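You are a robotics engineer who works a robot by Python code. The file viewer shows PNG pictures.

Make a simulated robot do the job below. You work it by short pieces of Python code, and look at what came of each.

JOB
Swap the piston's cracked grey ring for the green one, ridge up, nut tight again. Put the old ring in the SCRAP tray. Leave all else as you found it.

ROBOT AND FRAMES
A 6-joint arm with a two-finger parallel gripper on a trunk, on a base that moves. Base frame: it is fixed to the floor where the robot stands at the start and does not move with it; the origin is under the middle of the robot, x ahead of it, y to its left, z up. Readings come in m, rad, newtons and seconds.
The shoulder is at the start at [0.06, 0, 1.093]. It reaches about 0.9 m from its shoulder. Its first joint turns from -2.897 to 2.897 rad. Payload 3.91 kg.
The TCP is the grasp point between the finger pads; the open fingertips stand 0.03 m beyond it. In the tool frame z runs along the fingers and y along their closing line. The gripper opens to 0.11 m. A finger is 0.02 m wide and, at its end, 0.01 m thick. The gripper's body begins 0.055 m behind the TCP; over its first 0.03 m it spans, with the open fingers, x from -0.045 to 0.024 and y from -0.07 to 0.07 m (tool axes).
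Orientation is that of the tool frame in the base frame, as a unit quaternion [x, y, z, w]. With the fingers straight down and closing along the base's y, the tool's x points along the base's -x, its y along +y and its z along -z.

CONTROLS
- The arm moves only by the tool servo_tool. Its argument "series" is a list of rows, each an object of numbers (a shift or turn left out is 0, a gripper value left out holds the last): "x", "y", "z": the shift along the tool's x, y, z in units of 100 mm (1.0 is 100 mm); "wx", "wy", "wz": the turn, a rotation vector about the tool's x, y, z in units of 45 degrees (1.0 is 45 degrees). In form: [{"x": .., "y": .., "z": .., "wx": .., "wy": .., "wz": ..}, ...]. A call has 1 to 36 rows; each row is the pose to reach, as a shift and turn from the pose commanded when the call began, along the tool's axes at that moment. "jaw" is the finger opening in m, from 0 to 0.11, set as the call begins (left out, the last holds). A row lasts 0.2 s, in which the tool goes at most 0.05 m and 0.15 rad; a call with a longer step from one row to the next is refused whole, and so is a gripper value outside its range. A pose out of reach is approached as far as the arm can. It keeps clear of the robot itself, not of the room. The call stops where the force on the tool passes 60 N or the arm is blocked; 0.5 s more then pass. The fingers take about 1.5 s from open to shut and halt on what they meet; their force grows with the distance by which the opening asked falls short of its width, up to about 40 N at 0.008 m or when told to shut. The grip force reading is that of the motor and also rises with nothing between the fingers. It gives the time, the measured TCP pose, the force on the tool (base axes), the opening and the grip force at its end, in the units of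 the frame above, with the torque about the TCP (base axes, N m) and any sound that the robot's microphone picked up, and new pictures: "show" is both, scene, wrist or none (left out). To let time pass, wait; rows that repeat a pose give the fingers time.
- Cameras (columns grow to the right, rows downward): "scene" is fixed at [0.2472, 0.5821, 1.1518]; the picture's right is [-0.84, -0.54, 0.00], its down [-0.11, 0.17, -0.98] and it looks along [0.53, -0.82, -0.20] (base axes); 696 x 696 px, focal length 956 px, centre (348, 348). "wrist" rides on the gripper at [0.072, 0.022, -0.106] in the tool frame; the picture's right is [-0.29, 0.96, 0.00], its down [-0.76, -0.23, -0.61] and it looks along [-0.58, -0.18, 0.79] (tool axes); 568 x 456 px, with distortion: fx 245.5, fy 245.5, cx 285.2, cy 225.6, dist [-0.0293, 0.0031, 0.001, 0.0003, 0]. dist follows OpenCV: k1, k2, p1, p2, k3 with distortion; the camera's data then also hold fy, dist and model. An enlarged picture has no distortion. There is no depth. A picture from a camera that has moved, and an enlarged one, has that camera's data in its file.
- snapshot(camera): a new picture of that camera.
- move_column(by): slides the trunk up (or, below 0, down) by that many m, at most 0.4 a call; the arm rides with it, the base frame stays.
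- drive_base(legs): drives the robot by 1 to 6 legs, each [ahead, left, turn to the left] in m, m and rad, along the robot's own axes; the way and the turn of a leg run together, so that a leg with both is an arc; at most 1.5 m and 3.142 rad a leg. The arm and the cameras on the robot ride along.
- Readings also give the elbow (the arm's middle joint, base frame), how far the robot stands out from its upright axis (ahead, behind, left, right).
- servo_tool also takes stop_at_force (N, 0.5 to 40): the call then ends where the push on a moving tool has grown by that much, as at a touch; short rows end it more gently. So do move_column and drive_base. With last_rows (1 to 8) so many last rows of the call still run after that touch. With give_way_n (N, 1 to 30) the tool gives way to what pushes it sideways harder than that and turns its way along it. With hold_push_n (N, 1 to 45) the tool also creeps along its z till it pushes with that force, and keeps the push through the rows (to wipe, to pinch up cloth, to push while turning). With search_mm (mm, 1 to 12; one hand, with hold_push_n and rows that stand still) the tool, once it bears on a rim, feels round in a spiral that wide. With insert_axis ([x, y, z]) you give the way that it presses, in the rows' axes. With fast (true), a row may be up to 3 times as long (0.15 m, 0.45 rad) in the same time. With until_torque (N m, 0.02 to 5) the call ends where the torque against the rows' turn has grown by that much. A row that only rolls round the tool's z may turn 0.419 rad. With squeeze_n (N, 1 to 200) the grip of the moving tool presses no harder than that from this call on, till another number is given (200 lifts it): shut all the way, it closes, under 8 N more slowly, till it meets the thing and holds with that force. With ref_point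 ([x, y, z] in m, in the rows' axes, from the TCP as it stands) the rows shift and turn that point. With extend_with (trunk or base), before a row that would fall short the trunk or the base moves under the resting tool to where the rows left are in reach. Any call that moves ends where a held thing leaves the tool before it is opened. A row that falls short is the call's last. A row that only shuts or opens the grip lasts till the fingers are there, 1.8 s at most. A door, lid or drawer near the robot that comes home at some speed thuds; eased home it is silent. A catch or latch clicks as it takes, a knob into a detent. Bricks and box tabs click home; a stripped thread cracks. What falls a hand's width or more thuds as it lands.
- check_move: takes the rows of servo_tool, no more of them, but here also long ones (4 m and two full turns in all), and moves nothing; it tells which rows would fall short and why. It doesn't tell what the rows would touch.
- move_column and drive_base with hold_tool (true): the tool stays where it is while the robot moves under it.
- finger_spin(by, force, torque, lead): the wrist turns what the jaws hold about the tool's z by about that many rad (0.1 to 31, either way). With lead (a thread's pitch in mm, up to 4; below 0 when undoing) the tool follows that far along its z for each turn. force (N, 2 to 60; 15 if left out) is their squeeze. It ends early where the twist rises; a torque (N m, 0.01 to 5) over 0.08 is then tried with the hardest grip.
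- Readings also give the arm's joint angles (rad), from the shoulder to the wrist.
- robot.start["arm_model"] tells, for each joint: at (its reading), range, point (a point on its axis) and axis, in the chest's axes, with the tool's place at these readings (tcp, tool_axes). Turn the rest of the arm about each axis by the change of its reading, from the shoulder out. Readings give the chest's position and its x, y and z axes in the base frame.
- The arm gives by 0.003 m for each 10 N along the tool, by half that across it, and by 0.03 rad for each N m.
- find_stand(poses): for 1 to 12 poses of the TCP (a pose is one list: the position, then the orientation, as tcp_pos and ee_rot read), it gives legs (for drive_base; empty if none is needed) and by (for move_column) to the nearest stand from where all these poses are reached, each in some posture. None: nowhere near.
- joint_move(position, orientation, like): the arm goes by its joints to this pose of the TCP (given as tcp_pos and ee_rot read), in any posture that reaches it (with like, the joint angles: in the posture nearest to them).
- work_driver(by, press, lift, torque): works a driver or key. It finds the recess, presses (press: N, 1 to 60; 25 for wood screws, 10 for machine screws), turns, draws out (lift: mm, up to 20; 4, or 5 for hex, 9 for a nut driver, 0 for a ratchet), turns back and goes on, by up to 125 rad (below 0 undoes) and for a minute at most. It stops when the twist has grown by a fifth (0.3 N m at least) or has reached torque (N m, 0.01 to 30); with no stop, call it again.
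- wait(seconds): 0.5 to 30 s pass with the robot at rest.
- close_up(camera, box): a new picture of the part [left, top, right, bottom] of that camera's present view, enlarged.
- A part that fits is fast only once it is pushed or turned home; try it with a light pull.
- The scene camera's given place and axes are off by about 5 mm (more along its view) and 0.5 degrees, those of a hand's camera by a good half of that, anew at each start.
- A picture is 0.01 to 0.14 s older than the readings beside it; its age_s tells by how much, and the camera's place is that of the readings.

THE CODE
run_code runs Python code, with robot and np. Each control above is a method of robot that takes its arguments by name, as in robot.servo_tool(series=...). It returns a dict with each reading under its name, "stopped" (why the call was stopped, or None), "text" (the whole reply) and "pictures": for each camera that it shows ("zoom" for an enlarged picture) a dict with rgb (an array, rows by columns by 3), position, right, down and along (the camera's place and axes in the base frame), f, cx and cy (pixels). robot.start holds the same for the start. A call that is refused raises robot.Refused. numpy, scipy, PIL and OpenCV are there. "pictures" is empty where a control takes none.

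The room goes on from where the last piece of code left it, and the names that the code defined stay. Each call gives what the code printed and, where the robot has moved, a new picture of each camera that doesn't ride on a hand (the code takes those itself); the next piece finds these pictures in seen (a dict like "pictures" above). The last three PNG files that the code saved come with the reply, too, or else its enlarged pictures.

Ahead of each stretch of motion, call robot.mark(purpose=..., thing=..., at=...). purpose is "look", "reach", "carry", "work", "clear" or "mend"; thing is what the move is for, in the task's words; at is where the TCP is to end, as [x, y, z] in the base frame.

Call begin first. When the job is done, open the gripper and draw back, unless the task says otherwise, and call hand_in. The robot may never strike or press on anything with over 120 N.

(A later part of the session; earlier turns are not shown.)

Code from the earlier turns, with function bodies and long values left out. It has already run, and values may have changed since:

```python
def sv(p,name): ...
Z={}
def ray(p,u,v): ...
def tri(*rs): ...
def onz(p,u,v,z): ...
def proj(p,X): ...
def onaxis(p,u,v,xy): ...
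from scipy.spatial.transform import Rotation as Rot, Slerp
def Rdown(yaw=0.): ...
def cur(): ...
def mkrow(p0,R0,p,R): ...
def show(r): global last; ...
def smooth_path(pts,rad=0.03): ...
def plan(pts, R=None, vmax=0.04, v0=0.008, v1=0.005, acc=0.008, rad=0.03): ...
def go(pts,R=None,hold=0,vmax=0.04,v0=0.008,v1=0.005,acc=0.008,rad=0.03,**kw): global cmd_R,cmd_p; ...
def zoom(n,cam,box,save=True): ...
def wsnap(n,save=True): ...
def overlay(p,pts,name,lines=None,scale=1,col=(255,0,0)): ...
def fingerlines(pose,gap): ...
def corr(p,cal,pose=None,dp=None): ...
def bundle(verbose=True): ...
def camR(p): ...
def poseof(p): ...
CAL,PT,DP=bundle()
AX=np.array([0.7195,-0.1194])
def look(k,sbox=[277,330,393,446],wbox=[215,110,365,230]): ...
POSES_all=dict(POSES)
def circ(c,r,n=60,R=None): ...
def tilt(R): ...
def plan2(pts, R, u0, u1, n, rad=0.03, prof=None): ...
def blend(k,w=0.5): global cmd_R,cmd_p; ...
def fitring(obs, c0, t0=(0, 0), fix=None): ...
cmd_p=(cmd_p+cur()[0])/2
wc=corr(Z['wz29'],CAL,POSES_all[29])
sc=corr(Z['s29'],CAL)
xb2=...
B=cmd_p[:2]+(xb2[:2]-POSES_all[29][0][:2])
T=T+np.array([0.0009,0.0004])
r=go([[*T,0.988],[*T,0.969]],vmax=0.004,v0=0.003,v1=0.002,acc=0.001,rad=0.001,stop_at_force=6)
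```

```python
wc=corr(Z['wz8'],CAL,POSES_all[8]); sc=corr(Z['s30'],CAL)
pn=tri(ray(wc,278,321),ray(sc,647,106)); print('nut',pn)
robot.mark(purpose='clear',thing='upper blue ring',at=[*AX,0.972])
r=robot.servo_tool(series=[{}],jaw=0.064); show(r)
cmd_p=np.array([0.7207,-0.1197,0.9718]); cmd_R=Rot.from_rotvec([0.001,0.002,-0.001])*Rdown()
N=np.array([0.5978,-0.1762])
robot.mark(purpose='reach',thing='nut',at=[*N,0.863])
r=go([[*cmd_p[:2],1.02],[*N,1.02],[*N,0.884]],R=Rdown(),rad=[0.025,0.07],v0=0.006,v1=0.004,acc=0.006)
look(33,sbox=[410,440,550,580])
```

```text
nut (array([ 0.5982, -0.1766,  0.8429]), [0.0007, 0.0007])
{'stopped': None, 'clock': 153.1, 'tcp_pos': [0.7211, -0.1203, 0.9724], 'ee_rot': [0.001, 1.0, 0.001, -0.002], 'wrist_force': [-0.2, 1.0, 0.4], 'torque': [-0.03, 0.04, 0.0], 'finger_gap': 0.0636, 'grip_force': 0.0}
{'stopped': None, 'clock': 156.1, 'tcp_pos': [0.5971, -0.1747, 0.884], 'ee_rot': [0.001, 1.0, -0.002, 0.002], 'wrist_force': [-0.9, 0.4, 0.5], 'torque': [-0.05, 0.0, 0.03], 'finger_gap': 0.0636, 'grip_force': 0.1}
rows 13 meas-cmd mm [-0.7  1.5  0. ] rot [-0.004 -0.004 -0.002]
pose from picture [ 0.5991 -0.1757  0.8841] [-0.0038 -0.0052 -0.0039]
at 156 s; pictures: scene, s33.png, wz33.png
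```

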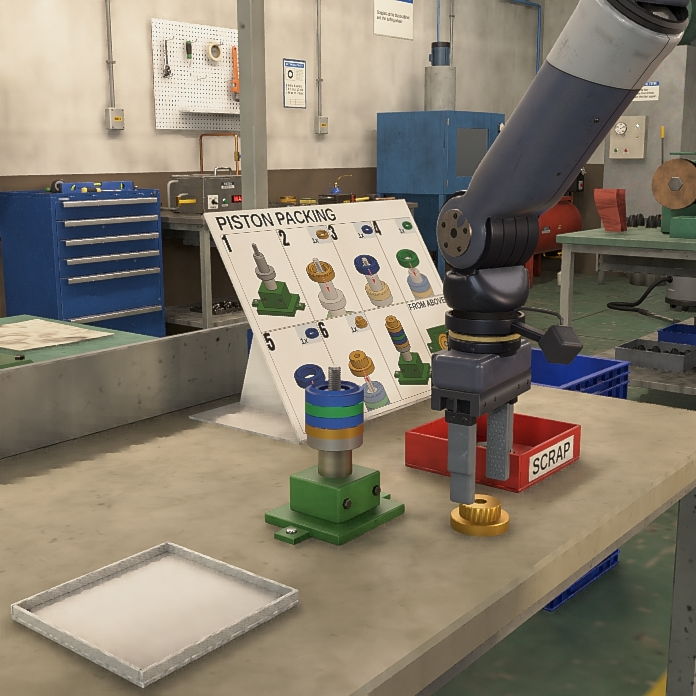

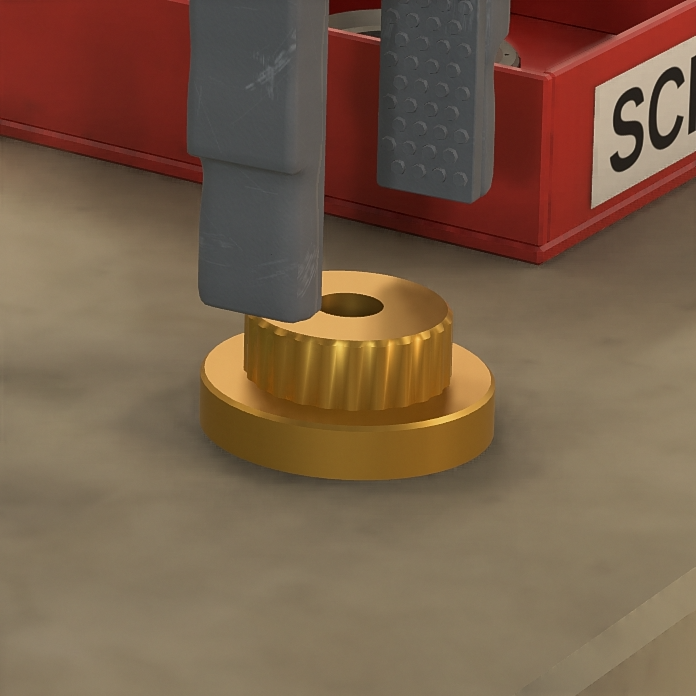

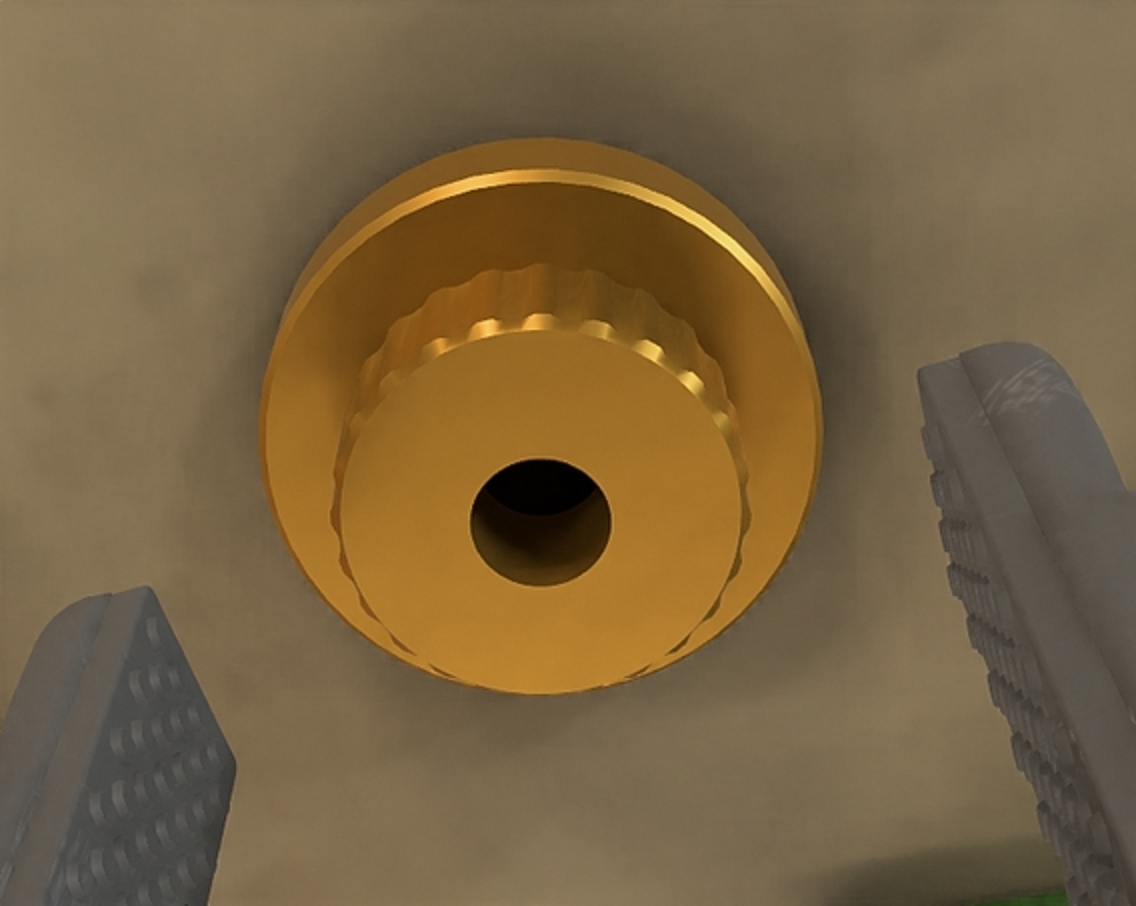

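```python
wc=corr(Z['wz33'],CAL,POSES_all[33]); sc=corr(Z['s33'],CAL)
pn=onz(wc,541/2,523.5/2,0.8430); print(pn,tri(ray(wc,541/2,523.5/2),ray(sc,349,305)),(pn-POSES_all[33][0])*1000)
N2=cmd_p[:2]+(pn-POSES_all[33][0])[:2]*0.8
cmd_R=Rot.from_rotvec([-0.002,-0.003,-0.002])*Rdown()
r=go([[*N2,0.863]],R=Rdown(),jaw=0.048,vmax=0.01,v0=0.005,v1=0.003,acc=0.003)
r=robot.servo_tool(series=[{}],jaw=0,squeeze_n=25); show(r)
look(34,sbox=[410,440,550,580])
```

```text
[ 0.5992 -0.1767  0.843 ] (array([ 0.599 , -0.1767,  0.8431]), [0.0001, 0.0001]) [  0.14032168  -1.00045403 -41.10106489]
{'stopped': None, 'clock': 157.3, 'tcp_pos': [0.5966, -0.1769, 0.8632], 'ee_rot': [0.001, 1.0, -0.003, -0.001], 'wrist_force': [0.1, 0.2, -0.3], 'torque': [0.01, 0.02, -0.01], 'finger_gap': 0.049, 'grip_force': 0.0}
rows 4 meas-cmd mm [-1.3  0.1  0.2] rot [-0.006  0.002 -0.002]
{'stopped': None, 'clock': 158.0, 'tcp_pos': [0.5987, -0.1755, 0.8644], 'ee_rot': [0.001, 1.0, -0.001, 0.001], 'wrist_force': [-1.2, -1.6, 1.9], 'torque': [-0.04, 0.0, 0.0], 'finger_gap': 0.0371, 'grip_force': 23.3}
pose from picture [ 0.5977 -0.1769  0.8647] [ 0.0006 -0.0005 -0.0045]
at 158 s; pictures: scene, s34.png, wz34.png
```

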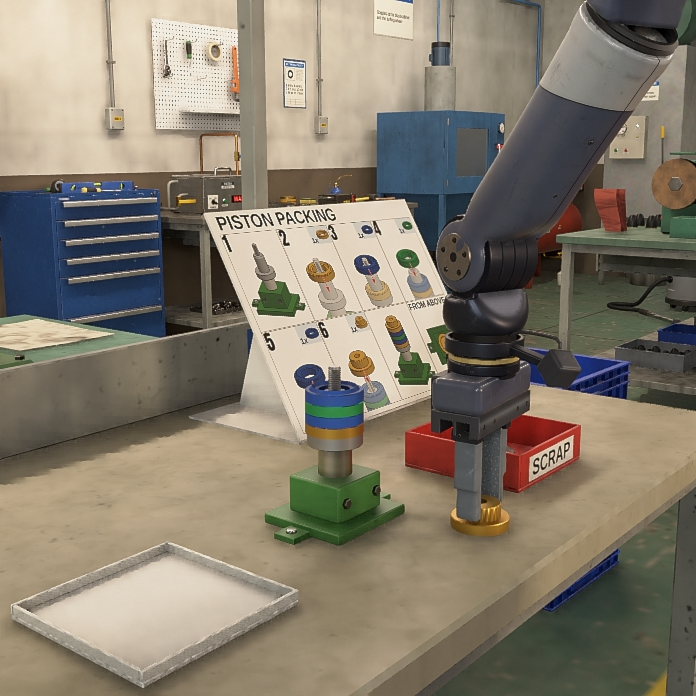

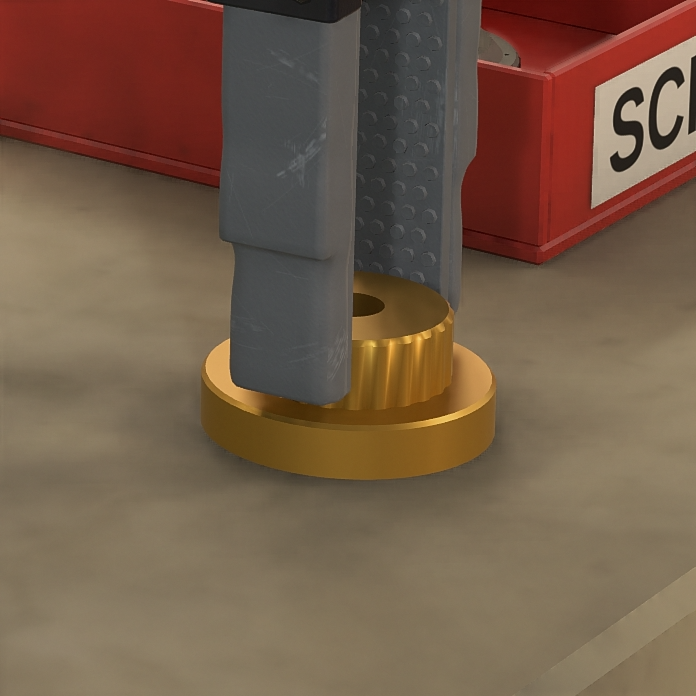

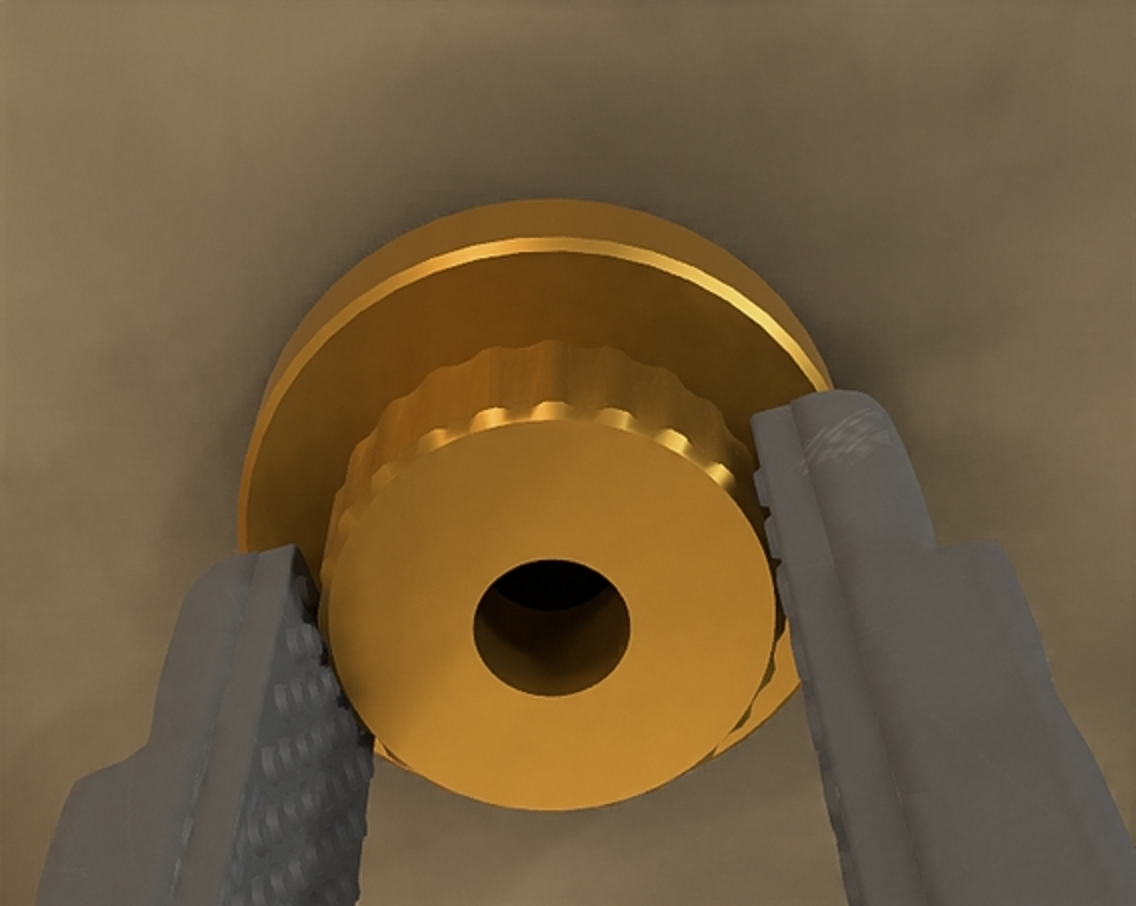

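```python
wc=corr(Z['wz34'],CAL,POSES_all[34]); print('nut in hand',(onz(wc,552/2,629/2,0.8430)-POSES_all[34][0])*1000)
robot.mark(purpose='carry',thing='nut',at=[*AX,0.998])
T=np.array([0.7197,-0.1197])
r=go([[*cmd_p[:2],1.042],[*T,1.042],[*T,1.015]],R=Rdown(),rad=[0.07,0.022],vmax=0.032,v0=0.004,v1=0.003,acc=0.005)
look(35,sbox=[277,310,393,426])
```

```text
nut in hand [ -0.35667336   0.07530908 -21.66962458]
{'stopped': None, 'clock': 161.4, 'tcp_pos': [0.7186, -0.1184, 1.0119], 'ee_rot': [0.001, 1.0, 0.0, 0.001], 'wrist_force': [-0.2, 0.7, -3.1], 'torque': [0.01, -0.02, 0.02], 'finger_gap': 0.0371, 'grip_force': 22.2}
rows 15 meas-cmd mm [-1.1  1.3 -3.1] rot [ 0.    -0.002 -0.002]
pose from picture [ 0.7181 -0.119   1.0134] [ 0.0016 -0.0036 -0.0037]
at 161 s; pictures: scene, s35.png, wz35.png
```

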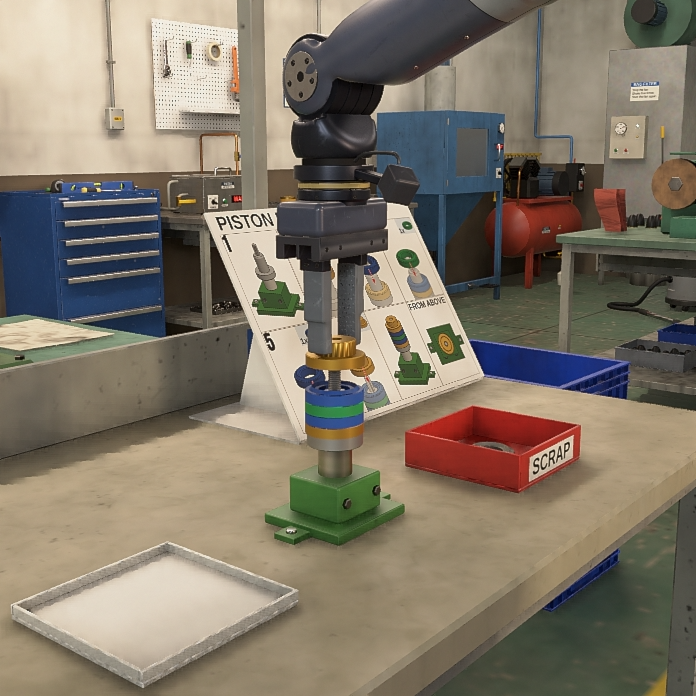

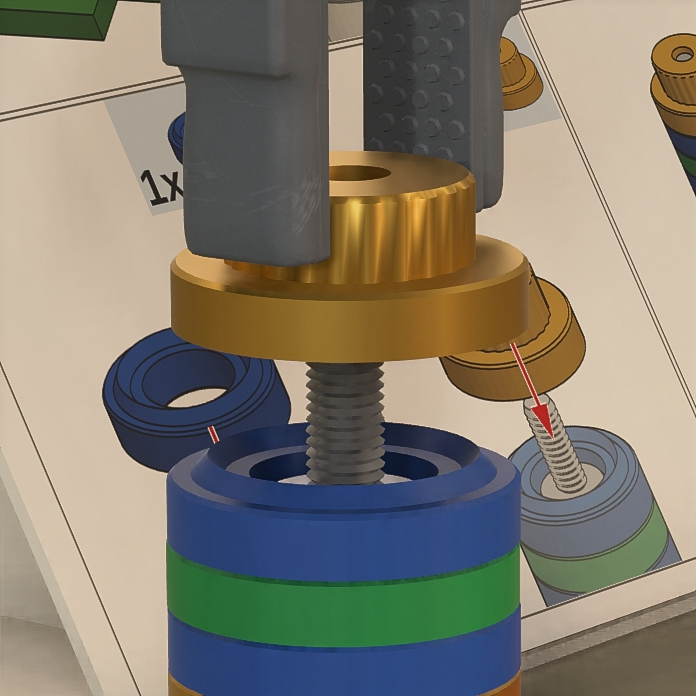

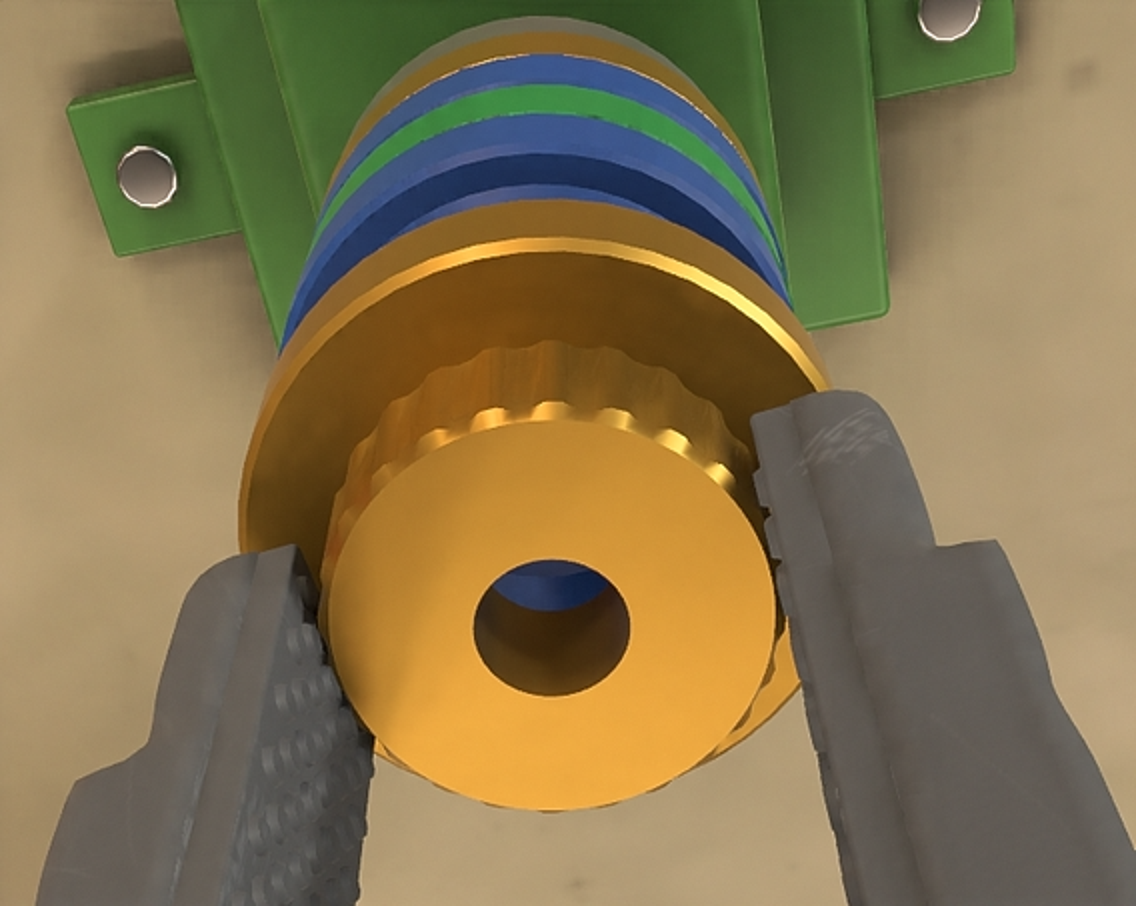

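```python
T=T+np.array([0.0014,-0.0008])
r=go([[*T,1.0115],[*T,0.996]],vmax=0.003,v0=0.002,v1=0.0015,acc=0.001,rad=0.001,stop_at_force=4)
look(36,sbox=[277,320,393,436])
```

```text
{'stopped': None, 'clock': 163.0, 'tcp_pos': [0.7209, -0.122, 0.9967], 'ee_rot': [0.001, 1.0, 0.0, 0.0], 'wrist_force': [-1.3, 0.3, -2.7], 'torque': [0.0, 0.07, -0.01], 'finger_gap': 0.0371, 'grip_force': 23.1}
rows 7 meas-cmd mm [-0.2 -1.5  0.7] rot [ 0.     0.    -0.002]
pose from picture [ 0.7208 -0.1196  0.9966] [ 0.0014 -0.0021 -0.0042]
at 163 s; pictures: scene, s36.png, wz36.png
```

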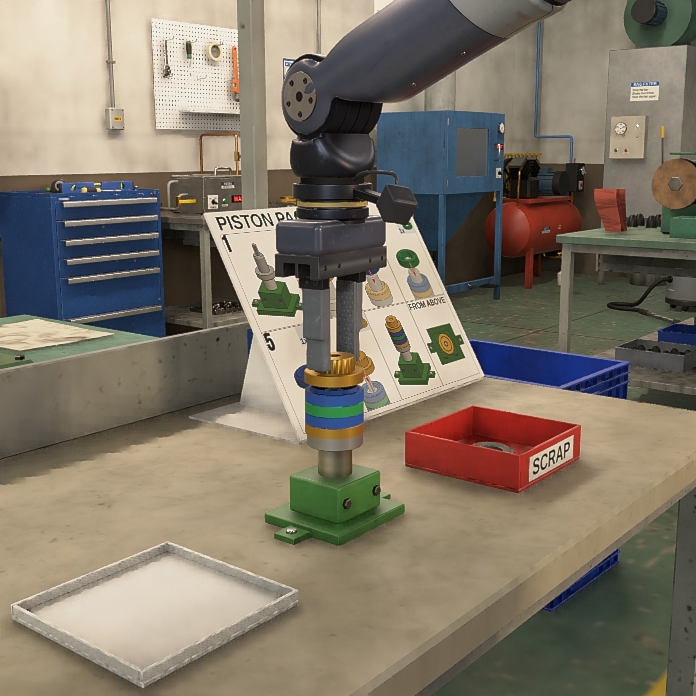

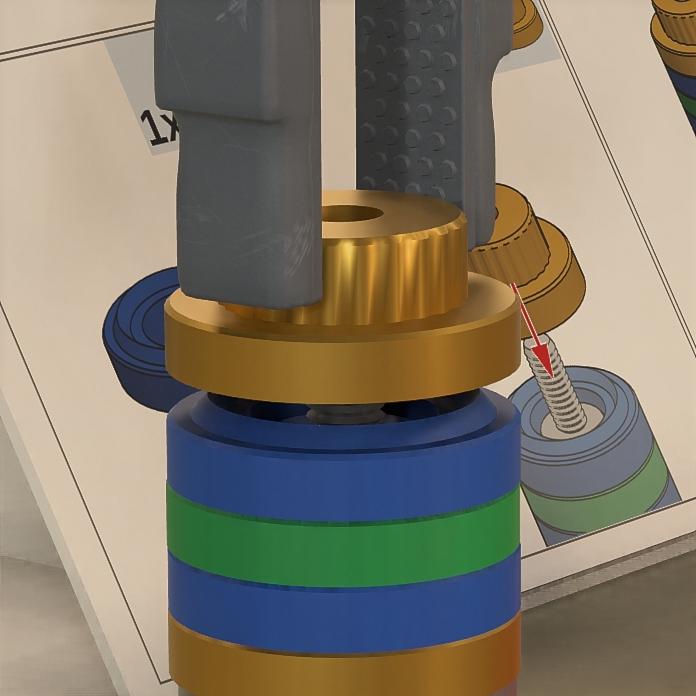

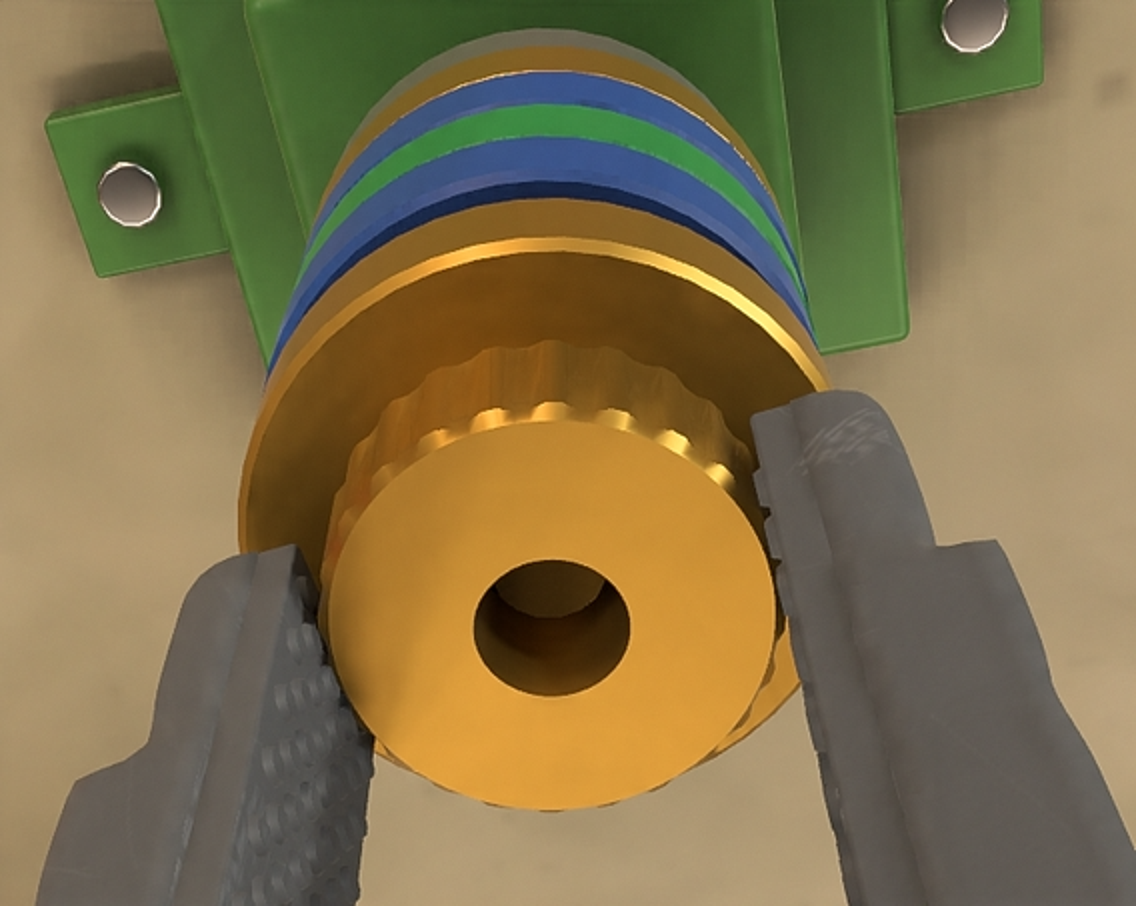

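```python
T=T+np.array([-0.0006,0.0001])
r=go([[*T,0.992]],vmax=0.001,v0=0.001,v1=0.001,acc=0.001,stop_at_force=4)
look(37,sbox=[277,320,393,436])
```

```text
{'stopped': "stopped in row 2: the force on the tool changed by as much as was asked; the commanded pose now lies on the row's line, as far along as the tool got", 'clock': 164.0, 'tcp_pos': [0.7201, -0.1204, 0.9952], 'ee_rot': [0.001, 1.0, 0.0, 0.0], 'wrist_force': [-2.3, 1.8, -0.6], 'torque': [0.02, 0.04, 0.01], 'finger_gap': 0.0371, 'grip_force': 23.0}
clock: 164.0
tcp_pos: [0.7201, -0.1204, 0.9952]
ee_rot: [0.001, 1.0, 0.0, 0.0]
wrist_force: [-2.3, 1.8, -0.6]
torque: [0.02, 0.04, 0.01]
finger_gap: 0.0371
grip_force: 23.0
joint angles: [0.213, 0.846, 0.0, 1.114, 0.0, 1.182, -0.216]
elbow: [0.4259, -0.0518, 1.3559]
joints allow a turn about the tool's z of: [3.142, -2.793]
trunk travel left (down, up): [-0.533, 0.057]
robot x, y, heading: [0.1233, -0.0007, -0.003]
stands out: [0.648, 0.296, 0.296, 0.296]
chest position: [0.1208, 0.0003, 1.0922]
chest axes: [[1.0, -0.0052, -0.0009], [0.0052, 1.0, -0.0003], [0.0009, 0.0003, 1.0]]
stopped in row 2: the force on the tool changed by as much as was asked; the commanded pose now lies on the row's line, as far along as the tool got
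rows 5 meas-cmd mm [0. 0. 0.] rot [0. 0. 0.]
pose from picture [ 0.7196 -0.1209  0.9963] [ 0.0014 -0.0021 -0.0025]
at 164 s; pictures: scene, s37.png, wz37.png
```

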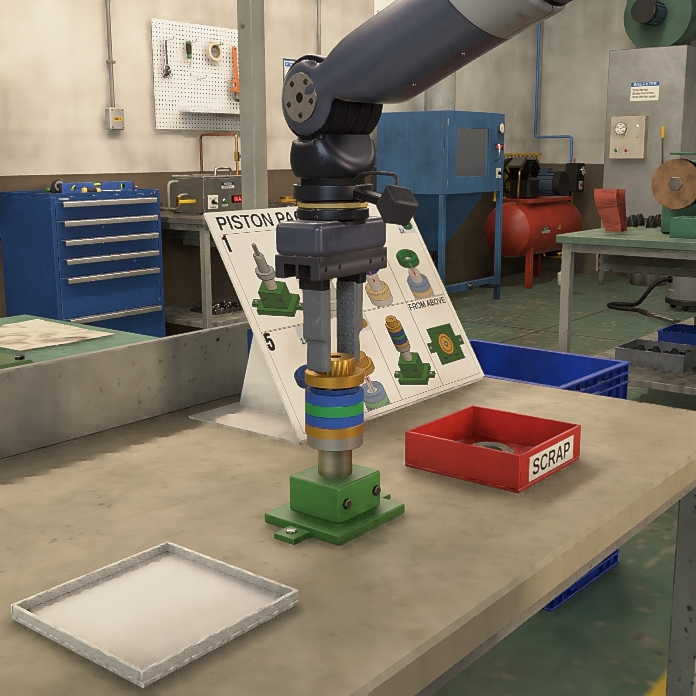

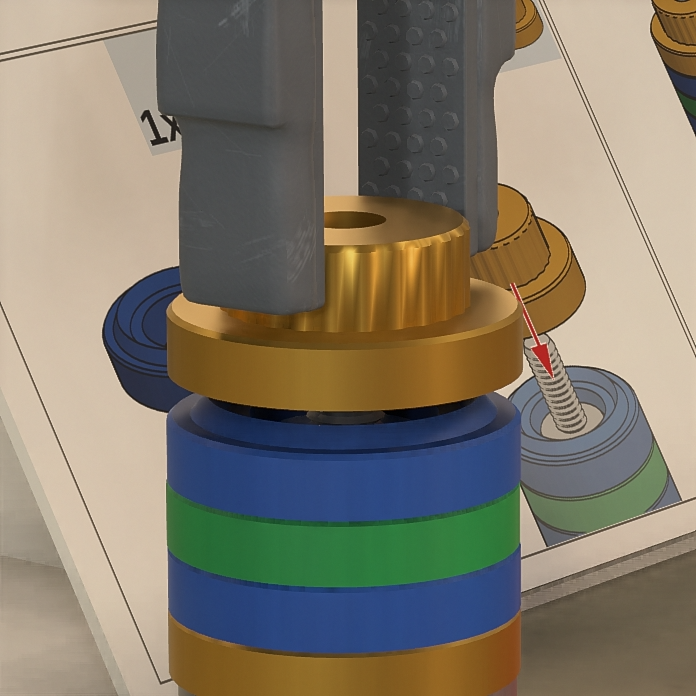

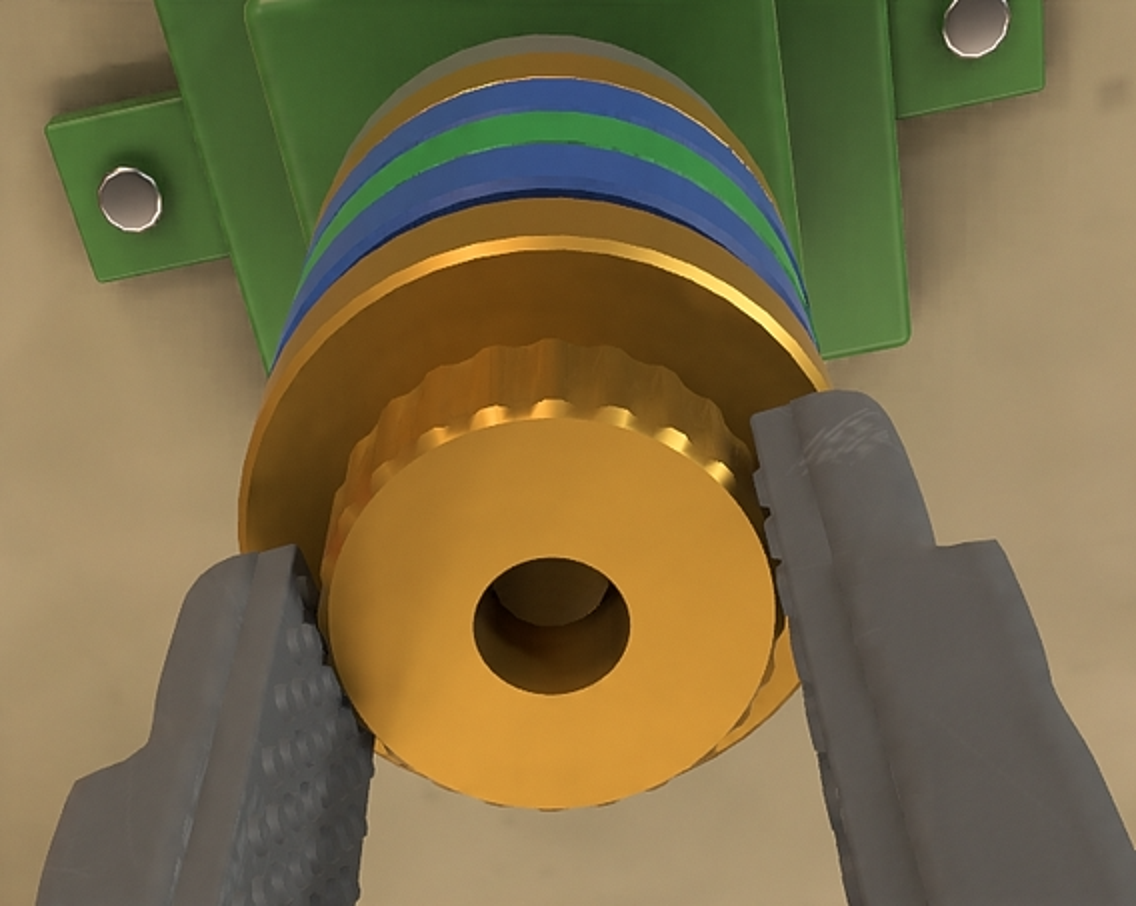

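```python
robot.mark(purpose='work',thing='nut',at=[*AX,0.9885])
r=robot.servo_tool(series=[dict(x=0.004,y=0.004,z=0.005)],squeeze_n=200); show(r)
r=robot.finger_spin(by=31,force=20,torque=1.0,lead=1.75); last=r; print(r['text'])
look(38,sbox=[277,350,393,466])
```

```text
{'stopped': None, 'clock': 164.4, 'tcp_pos': [0.7201, -0.1204, 0.9952], 'ee_rot': [0.001, 1.0, 0.0, 0.0], 'wrist_force': [-2.0, 1.5, -0.8], 'torque': [0.02, -0.02, -0.01], 'finger_gap': 0.0371, 'grip_force': 39.4}
clock: 227.9
tcp_pos: [0.72, -0.119, 0.9894]
ee_rot: [0.181, 0.983, 0.002, -0.009]
wrist_force: [0.6, -0.2, 0.3]
mean force: [0.11, 0.62, -0.09]
torque: [-0.02, 0.01, 0.01]
finger_gap: 0.056
grip_force: 0.1
joint angles: [0.213, 0.86, 0.0, 1.105, 0.002, 1.192, 0.147]
elbow: [0.433, -0.0567, 1.3546]
trunk travel left (down, up): [-0.533, 0.057]
robot x, y, heading: [0.1233, -0.0007, -0.003]
stands out: [0.651, 0.296, 0.296, 0.296]
chest position: [0.1209, 0.0002, 1.0922]
chest axes: [[1.0, -0.0052, -0.0011], [0.0052, 1.0, -0.0002], [0.0011, 0.0001, 1.0]]
fingers rolled: 25.29
strokes: 11
stopped: it turns too hard, or the strokes slip, at about 0.86 N m
pose from picture [ 0.7193 -0.1207  0.9893] [ 0.0047  0.0175 -0.3664]
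at 228 s; pictures: scene, s38.png, wz38.png
```

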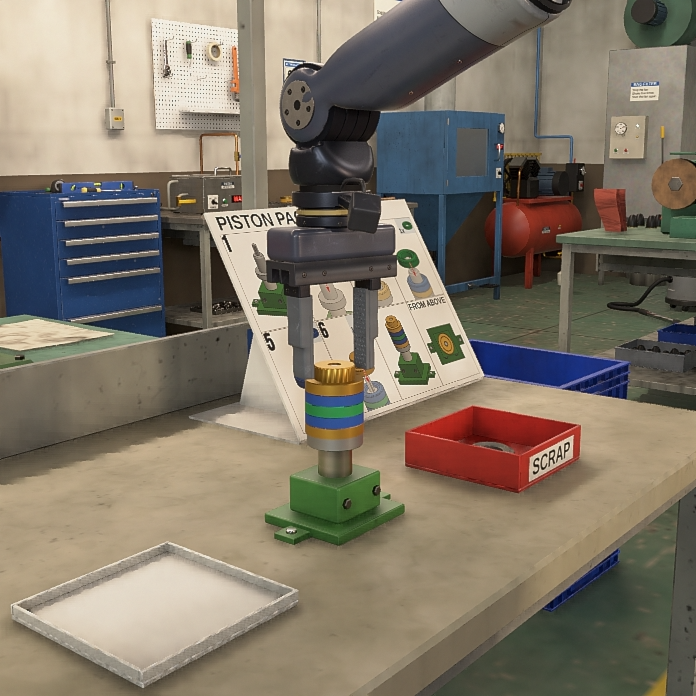

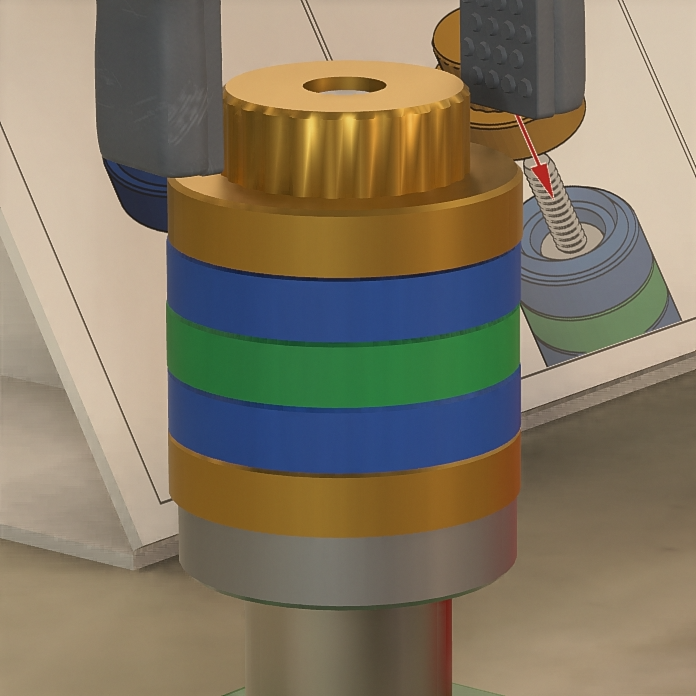

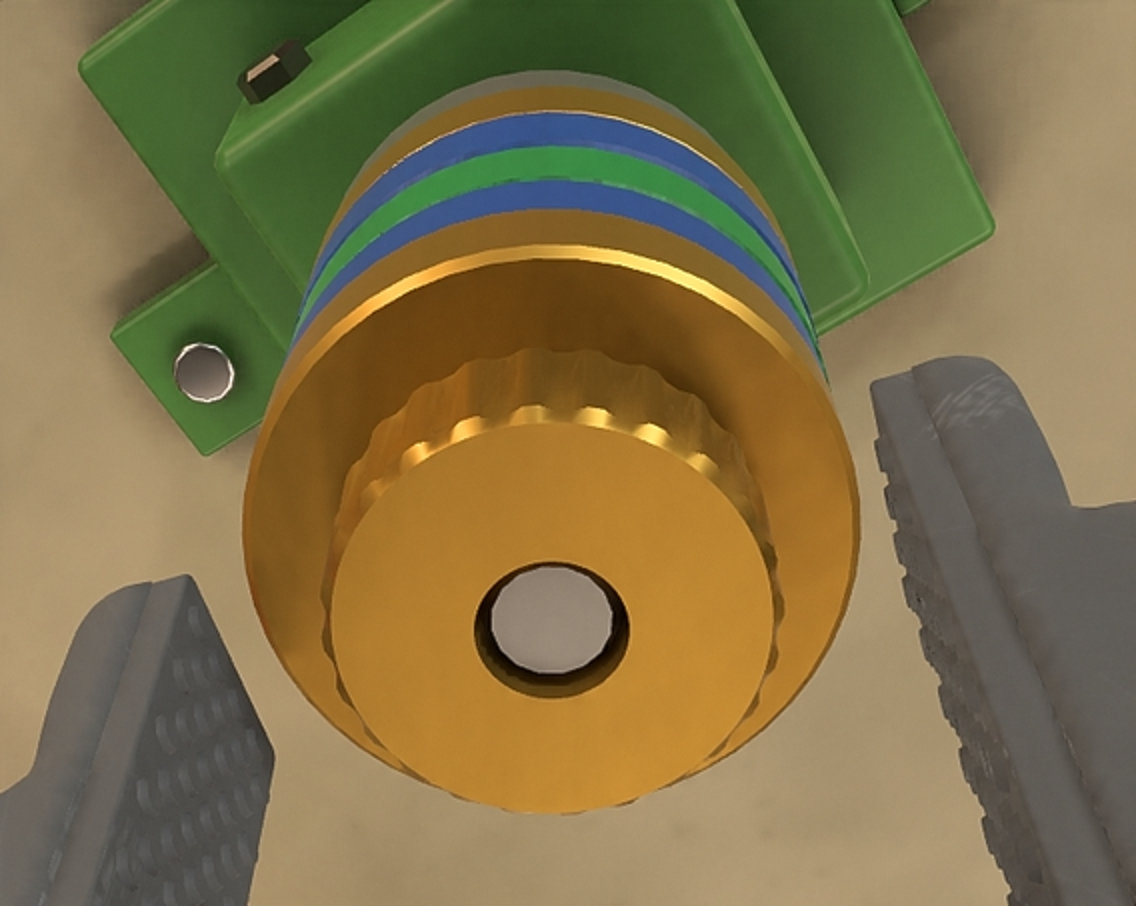

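```python
def edge(p,u0,u1,v0,v1,ch):
    a=p['rgb'].astype(float); g=(a[v0:v1,u0:u1]@np.array(ch)).mean(1); d=np.abs(np.diff(g)); d=np.where(d>0.3*d.max(),d,0)
    return v0+1+(d*np.arange(len(d))).sum()/d.sum()
for nm,args in [('nut underside',(325,365,268,286,[1,0,0])),('hole far edge',(335,355,70,83,[1,1,1])),('top far edge',(335,355,52,68,[1,0,-1])),('brass ring underside',(325,365,528,546,[1,0,-1]))]:
    print(nm,[round(edge(Z[k],*args),2) for k in('piston2','s38')])
```

```text
nut underside [np.float64(278.46), np.float64(278.0)]
hole far edge [np.float64(76.46), np.float64(77.0)]
top far edge [np.float64(60.34), np.float64(60.36)]
brass ring underside [np.float64(537.06), np.float64(537.67)]
at 228 s; pictures: none, as the robot has not moved
```

```python
cmd_p,cmd_R=cur()
robot.mark(purpose='clear',thing='nut',at=[0.58,-0.21,1.11])
r=go([[*cmd_p[:2],1.08],[0.58,-0.21,1.11]],R=Rdown(),jaw=0.11,rad=0.06,v0=0.006,acc=0.006)
zoom('s39','scene',[250,345,420,555]); wsnap('w39'); zoom('s39b','scene',[395,370,595,530])
```

```text
{'stopped': None, 'clock': 230.8, 'tcp_pos': [0.58, -0.2107, 1.1119], 'ee_rot': [0.004, 1.0, -0.001, 0.004], 'wrist_force': [-0.4, 0.3, -0.6], 'torque': [0.04, 0.0, 0.02], 'finger_gap': 0.1095, 'grip_force': 0.0}
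rows 12 meas-cmd mm [ 0.  -0.7  1.9] rot [-0.002 -0.008 -0.008]
at 231 s; pictures: scene, s39.png, w39.png, s39b.png
```

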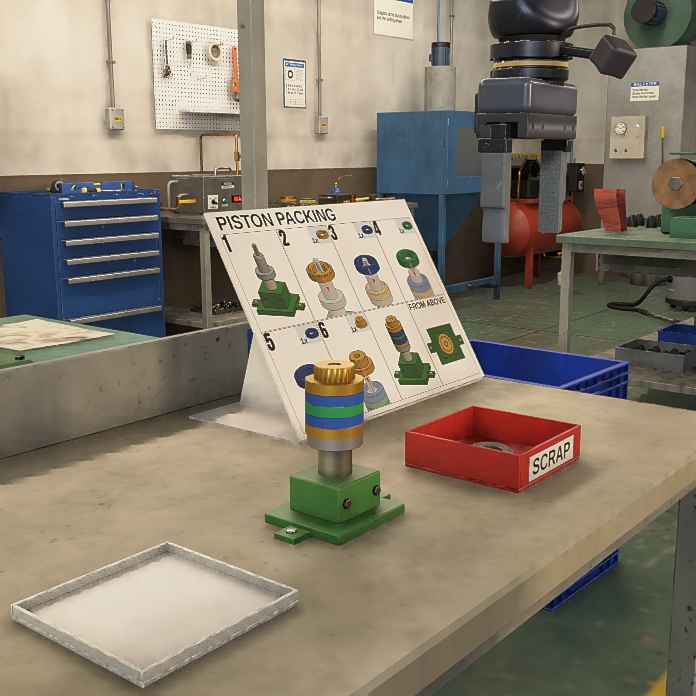

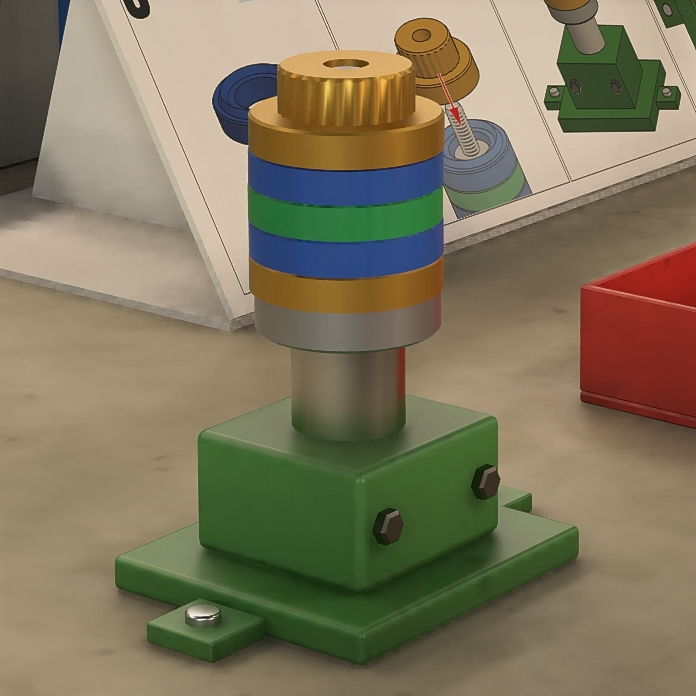

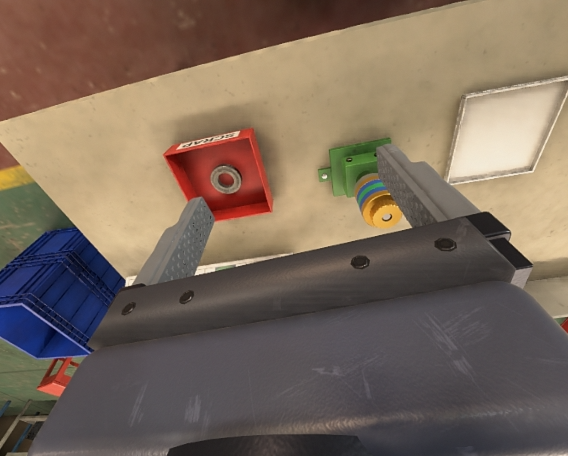

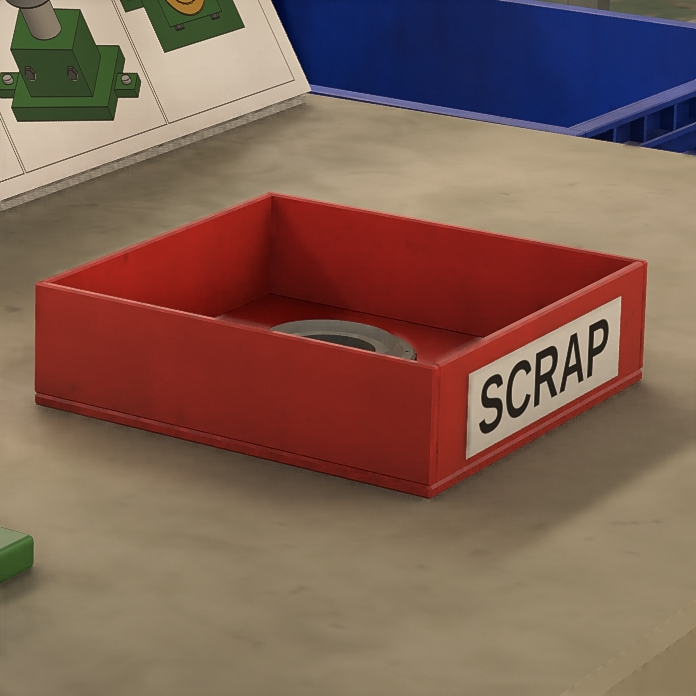

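Request:
hand_in()

```text
Handed in.
```

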